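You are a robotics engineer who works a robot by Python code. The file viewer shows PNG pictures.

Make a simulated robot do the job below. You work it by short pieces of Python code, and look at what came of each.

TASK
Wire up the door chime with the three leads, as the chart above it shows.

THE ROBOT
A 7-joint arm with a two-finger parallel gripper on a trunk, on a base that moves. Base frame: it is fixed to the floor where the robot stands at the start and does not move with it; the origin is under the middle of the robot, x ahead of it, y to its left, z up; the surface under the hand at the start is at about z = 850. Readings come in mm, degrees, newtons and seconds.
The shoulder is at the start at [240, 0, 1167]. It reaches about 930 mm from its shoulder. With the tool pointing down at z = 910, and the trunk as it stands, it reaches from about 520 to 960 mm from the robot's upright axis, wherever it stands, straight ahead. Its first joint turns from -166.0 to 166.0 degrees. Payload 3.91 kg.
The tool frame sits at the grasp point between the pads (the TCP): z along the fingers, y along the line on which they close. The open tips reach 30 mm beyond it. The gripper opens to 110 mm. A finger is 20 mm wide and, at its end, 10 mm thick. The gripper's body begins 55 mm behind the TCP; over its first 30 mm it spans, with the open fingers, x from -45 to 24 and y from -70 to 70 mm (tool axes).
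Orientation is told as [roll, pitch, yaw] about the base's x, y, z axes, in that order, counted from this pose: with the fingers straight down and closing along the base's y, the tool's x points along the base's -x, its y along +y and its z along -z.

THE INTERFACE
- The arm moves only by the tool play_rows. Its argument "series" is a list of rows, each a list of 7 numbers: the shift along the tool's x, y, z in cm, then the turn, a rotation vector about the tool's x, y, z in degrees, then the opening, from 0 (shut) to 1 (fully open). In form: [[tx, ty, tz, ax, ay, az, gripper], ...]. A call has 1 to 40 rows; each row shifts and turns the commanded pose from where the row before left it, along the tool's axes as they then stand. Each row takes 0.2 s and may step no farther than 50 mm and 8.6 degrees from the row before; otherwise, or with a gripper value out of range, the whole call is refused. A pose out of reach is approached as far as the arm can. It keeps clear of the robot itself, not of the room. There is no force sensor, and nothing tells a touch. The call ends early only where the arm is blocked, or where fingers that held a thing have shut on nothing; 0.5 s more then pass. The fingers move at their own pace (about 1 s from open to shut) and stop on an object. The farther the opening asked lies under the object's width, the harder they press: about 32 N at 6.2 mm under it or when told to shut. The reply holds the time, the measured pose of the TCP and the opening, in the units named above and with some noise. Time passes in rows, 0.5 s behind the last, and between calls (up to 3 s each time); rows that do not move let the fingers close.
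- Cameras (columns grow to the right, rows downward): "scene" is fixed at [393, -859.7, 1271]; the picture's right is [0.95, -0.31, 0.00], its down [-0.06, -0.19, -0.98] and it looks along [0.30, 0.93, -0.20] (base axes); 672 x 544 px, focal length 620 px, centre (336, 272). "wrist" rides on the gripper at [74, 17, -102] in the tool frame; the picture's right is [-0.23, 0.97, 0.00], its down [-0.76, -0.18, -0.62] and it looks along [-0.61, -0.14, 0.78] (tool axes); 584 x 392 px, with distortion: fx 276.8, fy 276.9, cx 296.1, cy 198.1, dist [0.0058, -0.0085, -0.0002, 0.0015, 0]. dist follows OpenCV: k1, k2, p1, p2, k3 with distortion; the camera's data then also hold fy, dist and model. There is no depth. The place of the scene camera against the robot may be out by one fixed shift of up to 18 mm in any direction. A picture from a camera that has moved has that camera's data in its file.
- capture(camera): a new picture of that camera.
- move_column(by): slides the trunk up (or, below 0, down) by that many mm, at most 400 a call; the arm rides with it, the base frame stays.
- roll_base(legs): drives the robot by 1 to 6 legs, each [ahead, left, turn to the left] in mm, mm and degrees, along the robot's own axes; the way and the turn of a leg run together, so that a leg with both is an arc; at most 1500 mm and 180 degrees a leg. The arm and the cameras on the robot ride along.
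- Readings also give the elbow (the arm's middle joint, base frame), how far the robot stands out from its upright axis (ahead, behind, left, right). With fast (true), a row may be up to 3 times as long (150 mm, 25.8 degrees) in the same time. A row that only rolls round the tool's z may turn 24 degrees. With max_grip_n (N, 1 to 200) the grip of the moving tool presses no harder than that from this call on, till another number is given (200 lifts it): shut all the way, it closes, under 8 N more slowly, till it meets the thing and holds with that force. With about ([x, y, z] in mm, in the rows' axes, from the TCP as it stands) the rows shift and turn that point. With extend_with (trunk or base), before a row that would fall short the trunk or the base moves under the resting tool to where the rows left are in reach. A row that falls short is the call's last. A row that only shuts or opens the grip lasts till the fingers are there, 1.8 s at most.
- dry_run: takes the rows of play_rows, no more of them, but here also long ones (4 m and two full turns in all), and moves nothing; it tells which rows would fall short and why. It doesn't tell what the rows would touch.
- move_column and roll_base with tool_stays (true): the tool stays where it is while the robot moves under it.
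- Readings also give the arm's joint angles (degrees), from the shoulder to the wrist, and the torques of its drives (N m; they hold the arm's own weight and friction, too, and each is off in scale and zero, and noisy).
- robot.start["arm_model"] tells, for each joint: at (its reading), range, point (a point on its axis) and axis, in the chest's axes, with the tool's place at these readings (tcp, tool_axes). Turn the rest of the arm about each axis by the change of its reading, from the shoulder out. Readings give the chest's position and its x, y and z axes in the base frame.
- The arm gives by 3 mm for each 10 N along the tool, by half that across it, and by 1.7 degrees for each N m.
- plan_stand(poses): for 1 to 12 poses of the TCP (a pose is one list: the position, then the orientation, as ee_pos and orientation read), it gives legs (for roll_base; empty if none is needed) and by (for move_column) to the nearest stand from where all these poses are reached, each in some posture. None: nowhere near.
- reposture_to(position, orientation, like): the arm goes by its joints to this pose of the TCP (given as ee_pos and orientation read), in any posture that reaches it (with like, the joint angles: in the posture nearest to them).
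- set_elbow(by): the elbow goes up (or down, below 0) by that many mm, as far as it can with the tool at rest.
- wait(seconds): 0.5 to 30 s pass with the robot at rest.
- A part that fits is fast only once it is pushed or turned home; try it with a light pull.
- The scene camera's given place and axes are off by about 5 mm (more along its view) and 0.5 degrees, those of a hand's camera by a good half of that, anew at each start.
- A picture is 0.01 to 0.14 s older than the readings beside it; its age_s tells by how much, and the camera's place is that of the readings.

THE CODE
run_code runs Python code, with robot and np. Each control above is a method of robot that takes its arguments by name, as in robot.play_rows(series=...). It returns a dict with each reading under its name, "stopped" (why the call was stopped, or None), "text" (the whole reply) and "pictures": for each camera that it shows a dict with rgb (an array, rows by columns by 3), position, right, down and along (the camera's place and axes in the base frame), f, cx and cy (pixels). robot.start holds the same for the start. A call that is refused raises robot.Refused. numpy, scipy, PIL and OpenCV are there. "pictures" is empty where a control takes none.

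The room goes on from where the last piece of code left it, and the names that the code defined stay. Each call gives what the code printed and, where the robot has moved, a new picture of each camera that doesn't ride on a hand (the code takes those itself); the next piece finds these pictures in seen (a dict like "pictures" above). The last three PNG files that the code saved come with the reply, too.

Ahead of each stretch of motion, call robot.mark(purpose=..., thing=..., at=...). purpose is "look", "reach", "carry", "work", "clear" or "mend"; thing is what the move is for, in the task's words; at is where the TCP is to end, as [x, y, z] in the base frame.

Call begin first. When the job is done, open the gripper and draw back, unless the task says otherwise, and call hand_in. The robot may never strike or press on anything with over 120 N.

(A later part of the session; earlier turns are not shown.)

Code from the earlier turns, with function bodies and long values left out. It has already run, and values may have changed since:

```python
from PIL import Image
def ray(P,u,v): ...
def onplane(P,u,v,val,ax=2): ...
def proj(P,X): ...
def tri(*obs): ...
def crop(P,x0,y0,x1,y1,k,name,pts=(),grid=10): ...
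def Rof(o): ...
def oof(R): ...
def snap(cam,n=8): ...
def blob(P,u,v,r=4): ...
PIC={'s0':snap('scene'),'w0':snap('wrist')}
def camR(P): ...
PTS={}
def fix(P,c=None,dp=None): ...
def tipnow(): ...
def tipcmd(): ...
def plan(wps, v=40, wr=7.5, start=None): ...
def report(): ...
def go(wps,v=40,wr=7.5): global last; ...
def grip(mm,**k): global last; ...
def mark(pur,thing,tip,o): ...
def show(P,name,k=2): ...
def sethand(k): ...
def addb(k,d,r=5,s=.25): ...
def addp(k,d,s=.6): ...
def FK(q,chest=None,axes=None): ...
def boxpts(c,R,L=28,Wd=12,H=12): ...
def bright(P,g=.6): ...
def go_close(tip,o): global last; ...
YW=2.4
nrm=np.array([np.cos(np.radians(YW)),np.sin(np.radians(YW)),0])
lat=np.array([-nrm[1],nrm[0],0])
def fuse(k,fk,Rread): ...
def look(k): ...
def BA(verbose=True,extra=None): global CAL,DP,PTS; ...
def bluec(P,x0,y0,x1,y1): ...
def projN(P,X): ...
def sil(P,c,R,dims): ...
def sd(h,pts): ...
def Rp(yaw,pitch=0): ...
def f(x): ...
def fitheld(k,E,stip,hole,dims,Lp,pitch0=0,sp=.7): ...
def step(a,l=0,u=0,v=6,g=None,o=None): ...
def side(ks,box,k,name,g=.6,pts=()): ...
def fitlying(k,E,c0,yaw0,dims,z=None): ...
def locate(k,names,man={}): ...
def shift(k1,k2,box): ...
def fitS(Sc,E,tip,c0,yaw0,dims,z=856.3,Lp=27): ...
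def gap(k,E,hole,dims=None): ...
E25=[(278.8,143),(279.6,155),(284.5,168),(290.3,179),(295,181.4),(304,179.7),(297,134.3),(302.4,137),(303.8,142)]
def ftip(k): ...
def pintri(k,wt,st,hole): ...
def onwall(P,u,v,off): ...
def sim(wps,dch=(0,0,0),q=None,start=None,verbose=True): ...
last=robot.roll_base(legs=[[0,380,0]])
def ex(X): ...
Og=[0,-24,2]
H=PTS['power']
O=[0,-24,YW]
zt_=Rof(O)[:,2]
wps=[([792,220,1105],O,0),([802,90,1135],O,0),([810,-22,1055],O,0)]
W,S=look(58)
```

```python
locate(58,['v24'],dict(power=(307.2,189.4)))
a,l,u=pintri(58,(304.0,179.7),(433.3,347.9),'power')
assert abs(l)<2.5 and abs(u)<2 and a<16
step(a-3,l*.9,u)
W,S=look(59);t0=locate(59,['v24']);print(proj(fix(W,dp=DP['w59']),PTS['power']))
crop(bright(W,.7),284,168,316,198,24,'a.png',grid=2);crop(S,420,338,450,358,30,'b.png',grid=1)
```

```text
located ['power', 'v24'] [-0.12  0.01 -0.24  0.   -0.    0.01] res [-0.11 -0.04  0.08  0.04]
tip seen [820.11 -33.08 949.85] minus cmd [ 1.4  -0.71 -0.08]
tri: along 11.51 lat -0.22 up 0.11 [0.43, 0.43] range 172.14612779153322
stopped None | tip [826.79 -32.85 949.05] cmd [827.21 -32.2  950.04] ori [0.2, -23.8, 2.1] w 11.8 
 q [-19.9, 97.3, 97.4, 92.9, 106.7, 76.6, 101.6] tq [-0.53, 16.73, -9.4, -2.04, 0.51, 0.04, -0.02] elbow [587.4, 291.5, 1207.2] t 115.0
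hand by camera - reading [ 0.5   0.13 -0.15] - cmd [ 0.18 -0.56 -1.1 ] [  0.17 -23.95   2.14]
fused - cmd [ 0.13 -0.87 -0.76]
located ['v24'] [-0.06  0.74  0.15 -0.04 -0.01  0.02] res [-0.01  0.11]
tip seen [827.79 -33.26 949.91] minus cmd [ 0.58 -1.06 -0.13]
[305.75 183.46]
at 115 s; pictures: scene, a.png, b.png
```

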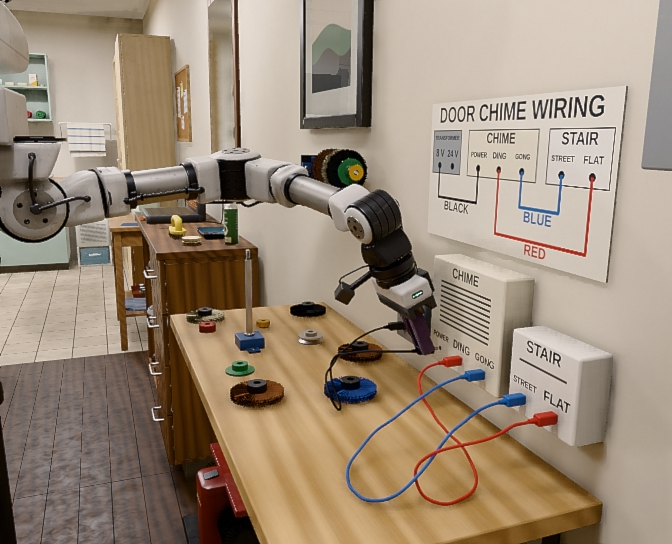

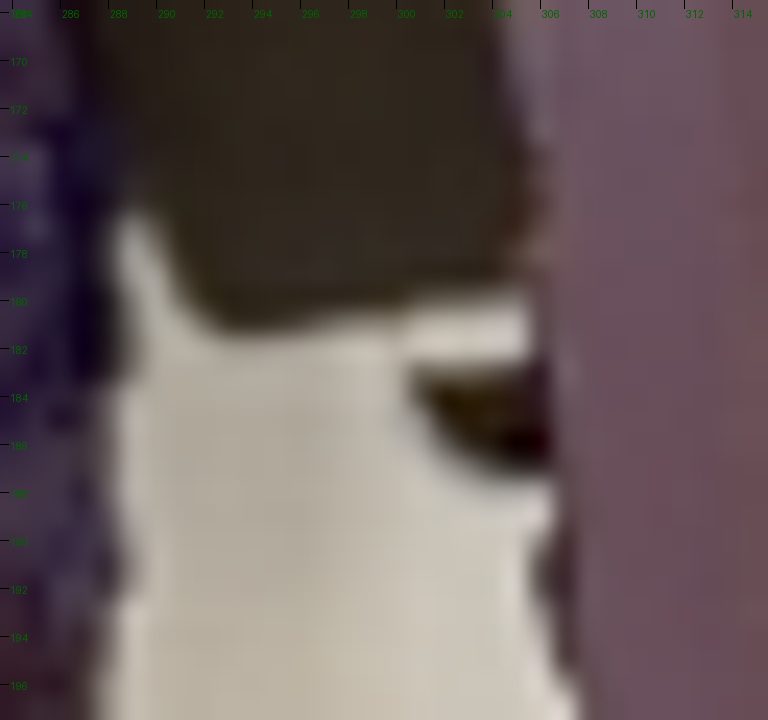

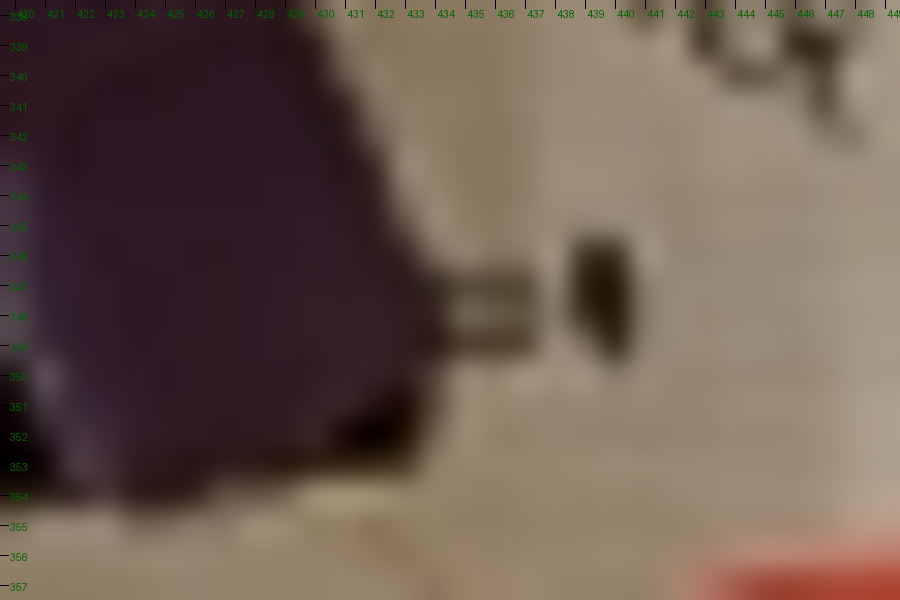

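```python
t0=locate(59,['v24'],dict(power=(305.3,183.0)))
a,l,u=pintri(59,(304.0,179.5),(437.5,347.9),'power')
assert 2<a<5.5 and abs(l)<1.2 and abs(u)<1.2
mark('work','press black plug into CHIME POWER',tipcmd()+(a+11)*nrm,O)
b=tipcmd()+l*lat+[0,0,u]
go([(b+(a-.5)*nrm,O,0),(b+(a+6.5)*nrm,O,0)],v=3.5);look(60);t=locate(60,['v24']);adv=(t-t0)@nrm;print('advance',adv)
if adv>a+2.5:
    step(9.5,0,0,v=4);look(61);print('advance',(locate(61,['v24'])-t0)@nrm)
    side(['w59','w61'],(268,122,316,192),10,'a.png',pts=E25);side(['s60','s61'],(400,265,470,370),9,'b.png')
```

```text
located ['power', 'v24'] [ 0.12  0.83  0.39 -0.06  0.   -0.02] res [ 0.14  0.22 -0.11 -0.08]
tip seen [828.1  -33.12 949.93] minus cmd [ 0.88 -0.92 -0.11]
tri: along 3.87 lat 0.14 up 0.48 [0.02, 0.02] range 172.06833901574385
stopped None | tip [834.85 -32.17 949.29] cmd [837.57 -31.62 950.52] ori [0.2, -23.5, 2.5] w 11.8 
 q [-19.4, 97.1, 97.4, 90.9, 106.0, 76.5, 102.8] tq [-1.3, 18.92, -10.7, -4.06, 1.71, -0.35, -0.01] elbow [590.6, 288.6, 1207.2] t 116.3
hand by camera - reading [-1.27  0.01  0.56] - cmd [-3.75 -0.65 -0.56] [ -0.06 -23.45   2.57]
fused - cmd [-2.89 -0.68 -0.89]
located ['v24'] [-0.1   0.76  0.19 -0.04 -0.01  0.02] res [-0.01  0.11]
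tip seen [834.99 -32.52 950.16] minus cmd [-2.58 -0.9  -0.36]
advance 6.910099810573411
stopped None | tip [840.81 -32.35 948.23] cmd [847.06 -31.23 950.52] ori [0.1, -23.2, 2.4] w 11.8 
 q [-19.0, 96.9, 97.4, 89.1, 105.4, 76.3, 104.3] tq [-3.15, 20.96, -11.13, -7.33, 3.39, -0.76, 0.08] elbow [589.6, 288.8, 1203.4] t 117.5
hand by camera - reading [0.47 0.9  0.9 ] - cmd [-5.41 -0.26 -1.22] [  0.09 -23.13   2.54]
fused - cmd [-5.83 -0.7  -1.54]
located ['v24'] [ 0.16  1.06  0.13 -0.06  0.    0.03] res [0.02 0.14]
tip seen [841.54 -31.91 949.79] minus cmd [-5.52 -0.69 -0.72]
advance 13.483984317245788
at 118 s; pictures: scene, a.png, b.png
```

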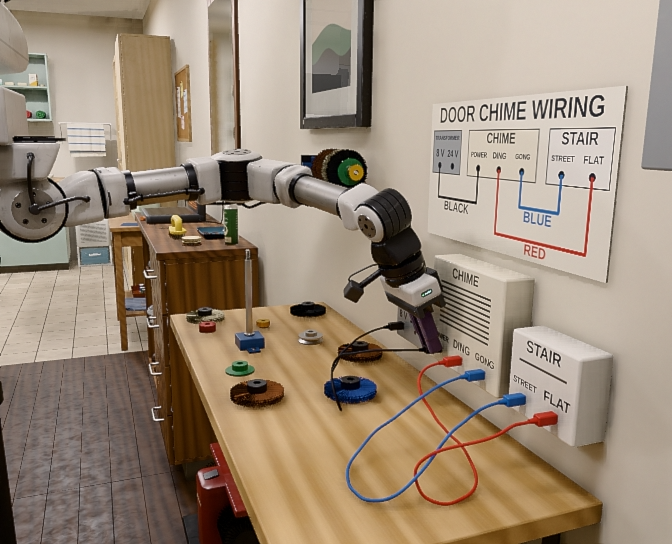

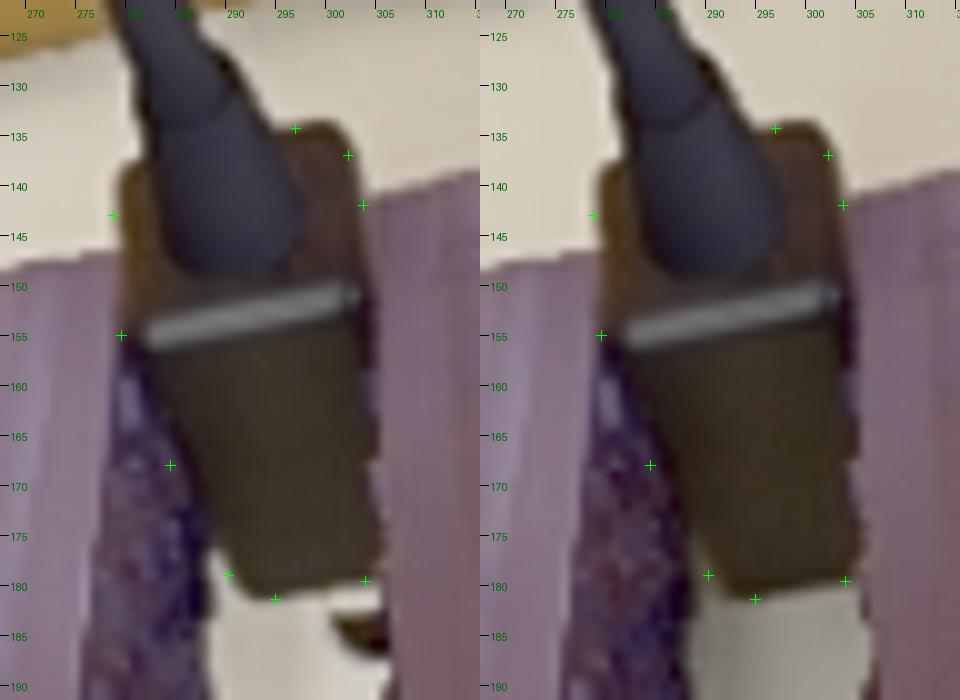

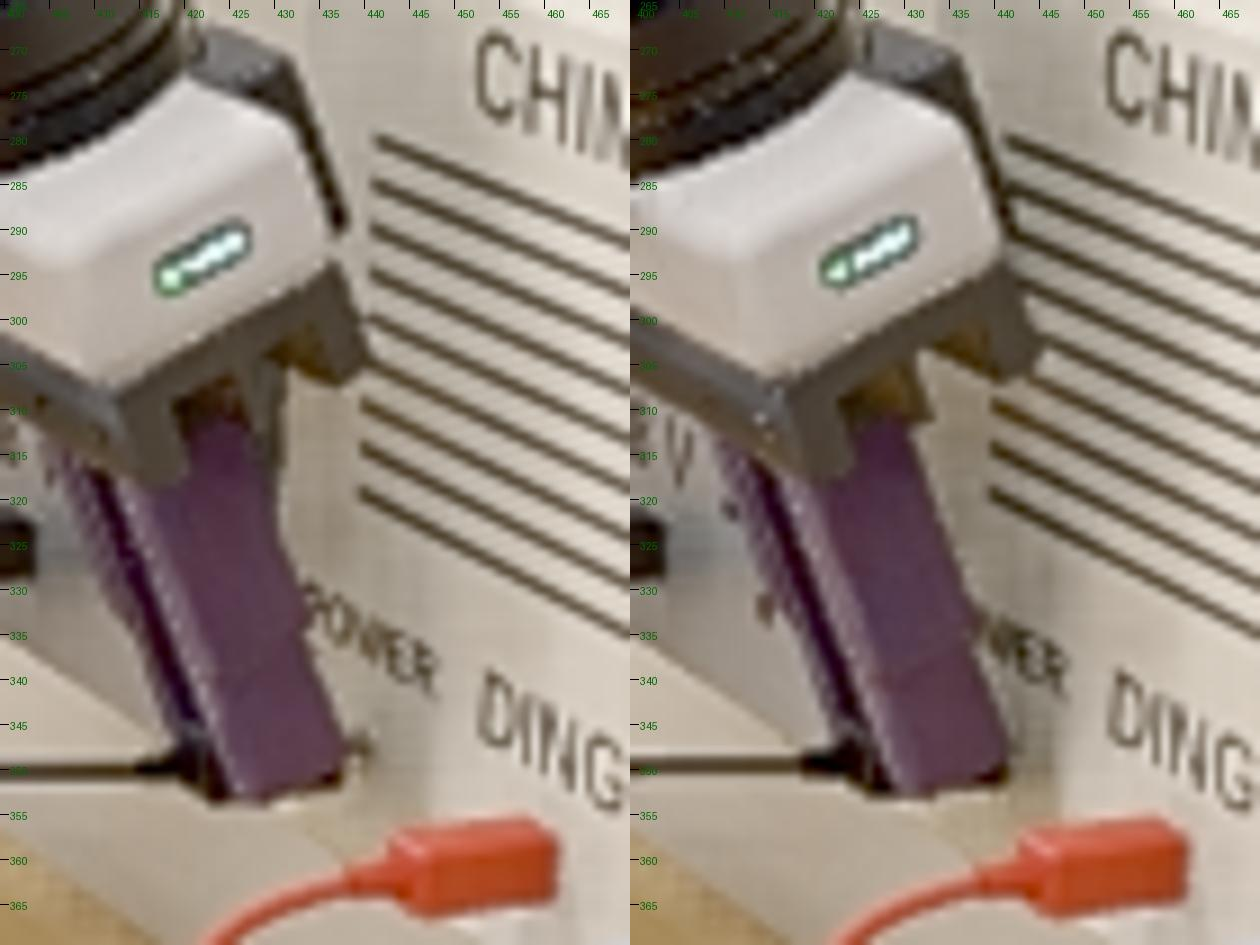

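```python
bx=(416,345,440,357)
step(2.2,0,0,v=3);look(62);s_=shift('s61','s62',bx);print(s_,(locate(62,['v24'])-t0)@nrm)
if abs(s_[0])<.4:
    mark('work','light pull on black plug in POWER',tipcmd()-9*nrm,O)
    step(-9.4,0,0,v=4);look(63);print(shift('s62','s63',bx),(locate(63,['v24'])-t0)@nrm)
```

```text
stopped None | tip [840.86 -32.41 948.36] cmd [849.26 -31.14 950.52] ori [0.2, -22.9, 2.4] w 11.8 
 q [-18.7, 96.9, 97.4, 88.6, 105.1, 76.5, 104.5] tq [-3.72, 21.0, -11.28, -9.44, 4.76, -2.1, 0.16] elbow [590.5, 282.9, 1206.7] t 118.1
hand by camera - reading [-0.87  0.68  2.29] - cmd [-8.74 -0.68  0.37] [  0.2  -22.82   2.59]
fused - cmd [-7.92 -0.93 -0.66]
located ['v24'] [-0.02  0.59  0.13 -0.03 -0.    0.02] res [-0.    0.08]
tip seen [841.22 -32.11 950.13] minus cmd [-8.04 -0.98 -0.38]
[ 0.06 -0.11] 13.1546511387335
stopped None | tip [840.84 -32.35 947.97] cmd [839.87 -31.53 950.52] ori [0.0, -23.9, 2.6] w 11.8 
 q [-19.2, 97.1, 97.5, 90.1, 106.3, 76.0, 103.2] tq [-1.03, 19.32, -10.6, -1.47, 0.34, 0.27, -0.04] elbow [590.0, 286.0, 1207.9] t 119.3
hand by camera - reading [0.75 0.78 2.25] - cmd [ 1.77 -0.08 -0.27] [ -0.11 -23.91   2.64]
fused - cmd [ 0.84 -0.5  -1.08]
located ['v24'] [-0.09  0.61  0.17 -0.03 -0.01  0.02] res [-0.01  0.08]
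tip seen [841.12 -32.25 949.93] minus cmd [ 1.25 -0.72 -0.58]
[-0.06  0.38] 13.051229571995709
at 119 s; pictures: scene
```

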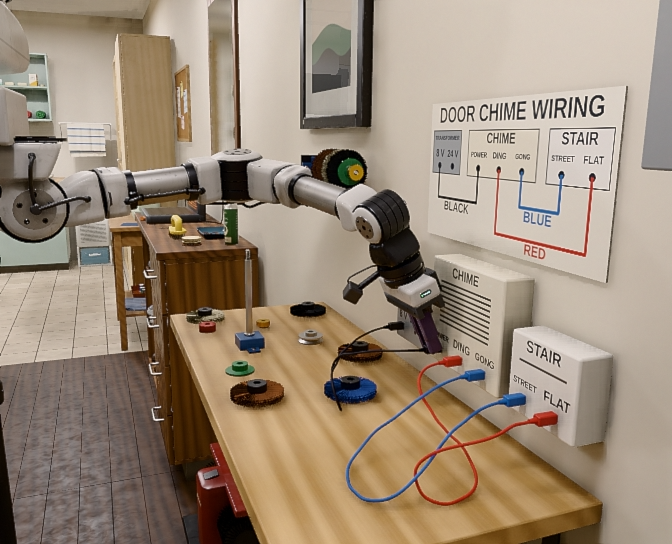

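```python
mark('clear','black plug in POWER',[725,-36,1070],O)
grip(38)
go([(tipcmd()-35*zt_-4*nrm,O,38),([725,-36,1070],O,110)],v=32)
W,S=look(64);show(W,'a.png');crop(S,375,305,575,435,7,'b.png')
Image.fromarray(np.vstack([PIC['s0']['rgb'][235:420,170:400],S['rgb'][235:420,170:400]])).resize((920,1480),Image.BICUBIC).save('c.png')
for n,(k,b) in dict(gong=('s21',(462,366,488,383)),street=('s21',(500,390,528,409)),flat=('s31',(531,409,560,429)),ding=('s41',(445,354,464,368)),v8=('s53',(386,319,406,332)),
  bluew=('s0',(345,372,380,406)),pulley=('s0',(295,333,324,346)),nut=('s0',(254,317,272,330)),brown2=('s0',(352,339,386,347))).items(): print(n,shift(k,'s64',b))
```

```text
stopped None | tip [838.59 -31.97 950.99] cmd [839.87 -31.53 950.52] ori [0.0, -24.0, 2.5] w 37.9 
 q [-19.3, 97.2, 97.5, 90.4, 106.4, 76.0, 103.1] tq [0.0, 17.17, -9.89, -2.09, 0.39, 0.07, 0.08] elbow [588.7, 285.7, 1210.5] t 120.4
stopped None | tip [ 723.69  -38.21 1072.09] cmd [ 725.  -36. 1070.] ori [0.0, -24.0, 2.3] w 109.9 
 q [-24.9, 108.1, 84.8, 109.4, 95.2, 87.8, 91.9] tq [-0.14, 13.86, -8.94, -2.86, 0.3, 0.26, 0.08] elbow [561.1, 314.6, 1280.0] t 122.4
hand by camera - reading [0.86 2.04 0.41] - cmd [-0.45 -0.15  2.51] [ -0.12 -23.94   2.52]
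fused - cmd [-0.79 -1.11  1.67]
gong [ 0.15 -0.28]
street [ 0.39 -0.39]
flat [ 0.24 -0.05]
ding [-0.04 -0.07]
v8 [ 0.06 -0.02]
bluew [ 0.33 -0.34]
pulley [ 0.01 -0.01]
nut [0.11 0.1 ]
brown2 [-1.25 -0.23]
at 122 s; pictures: scene, a.png, b.png, c.png
```

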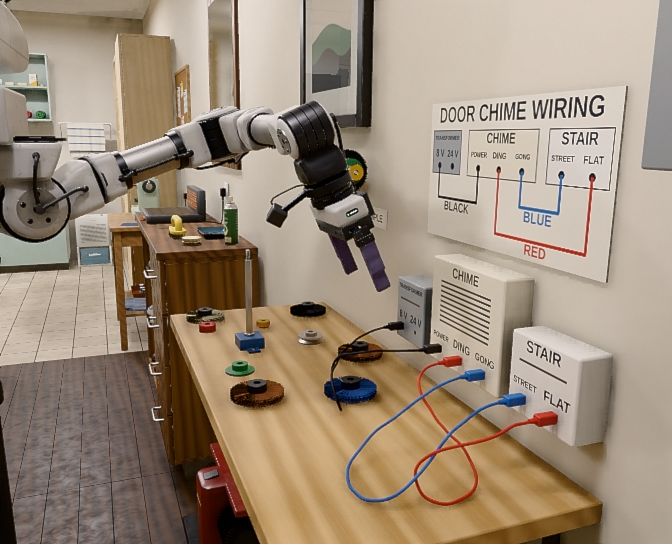

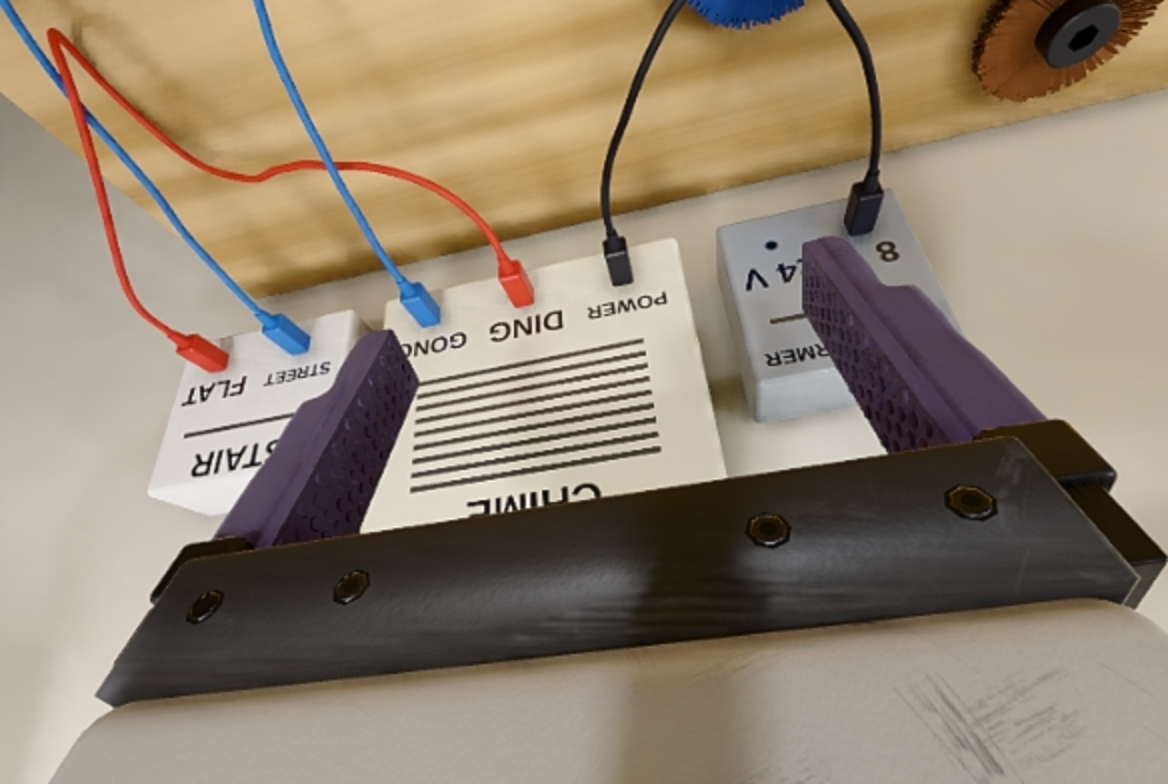

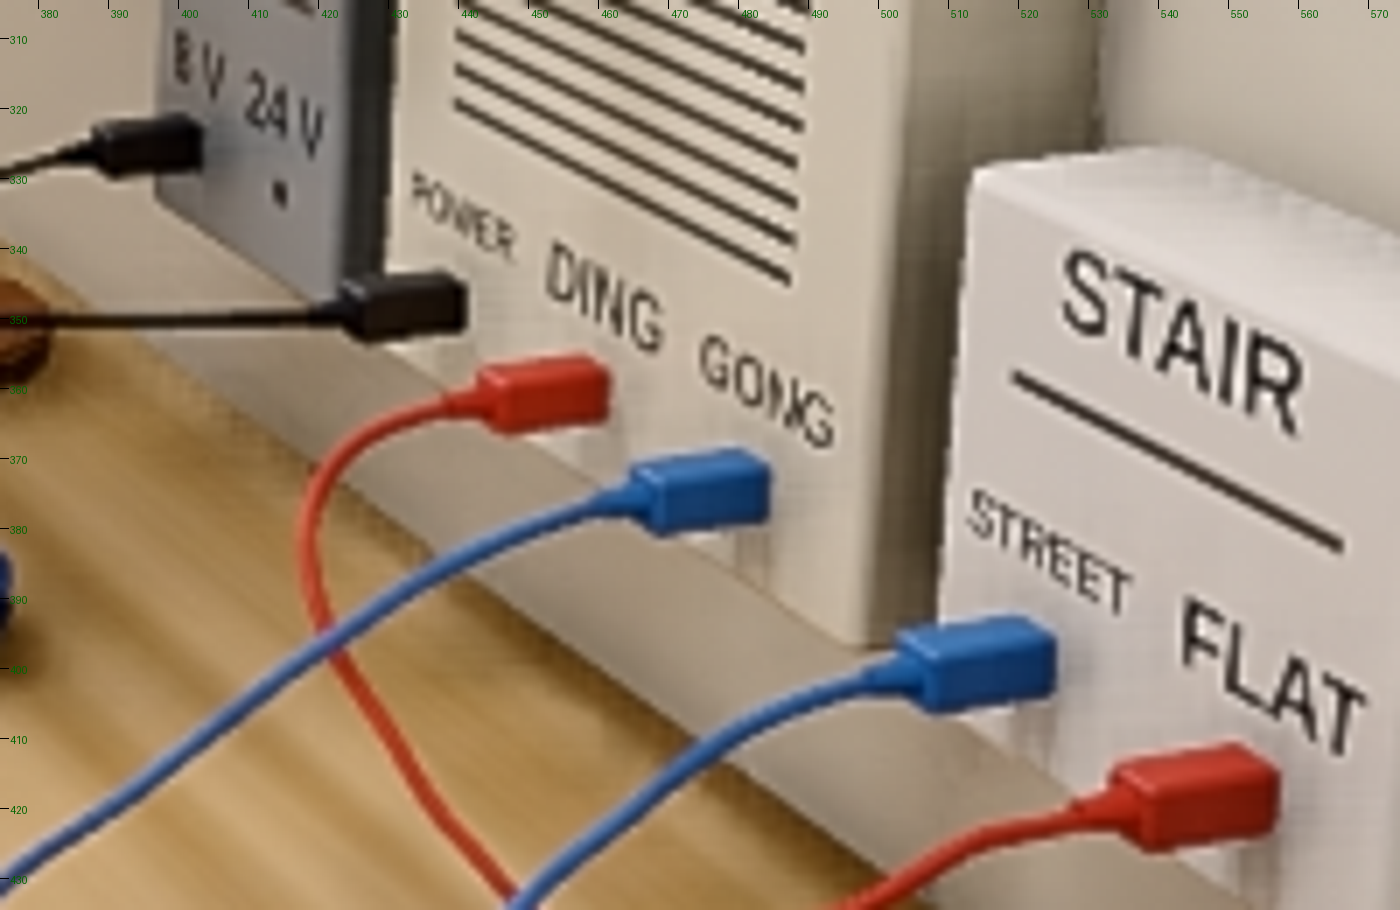

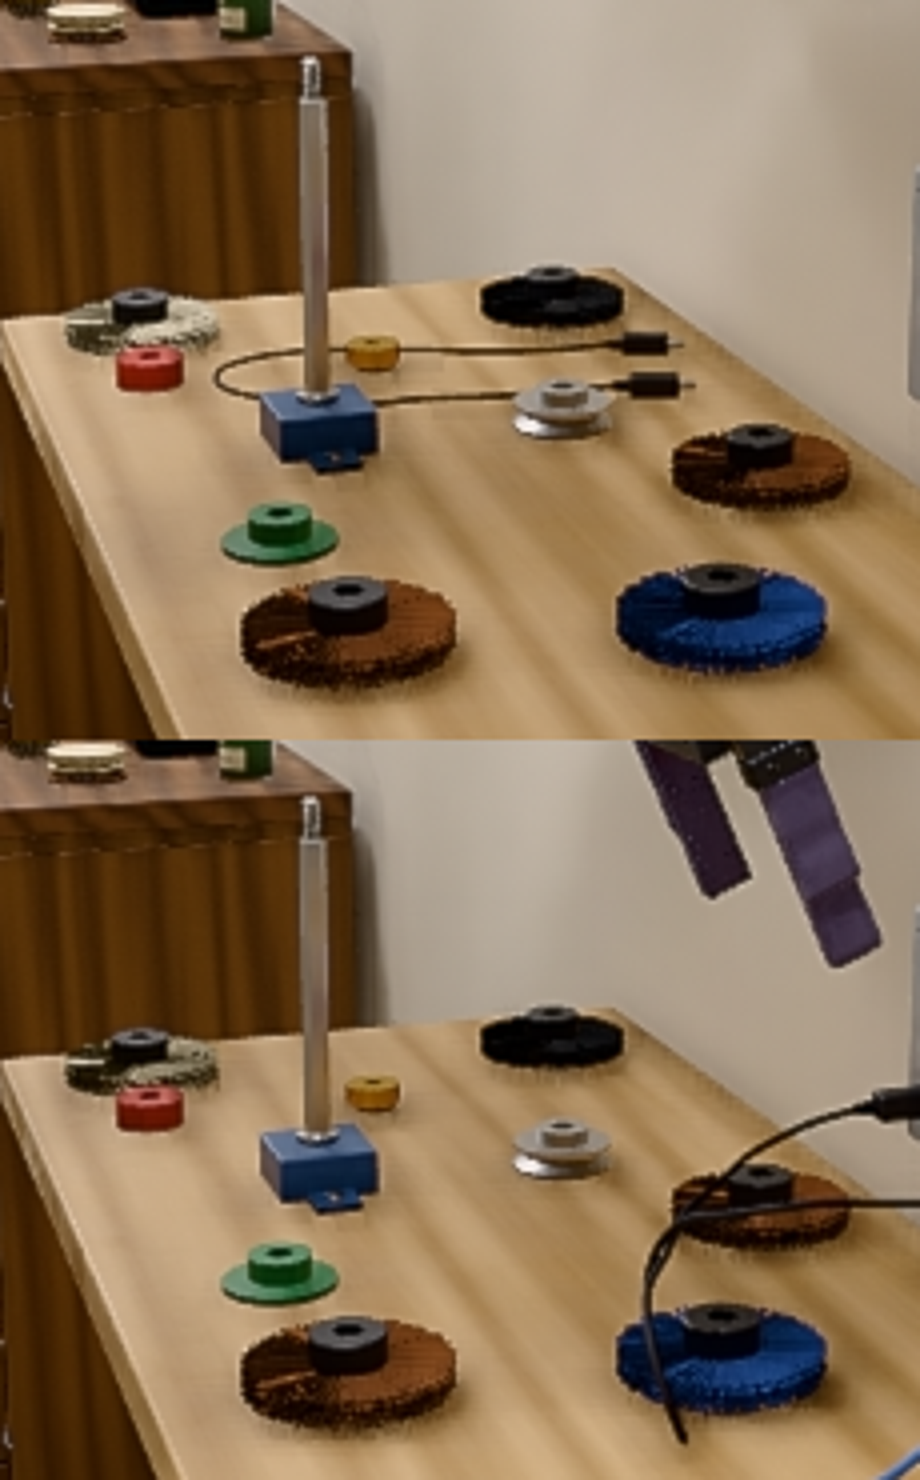

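Request:
hand_in()

```text
Handed in.
```

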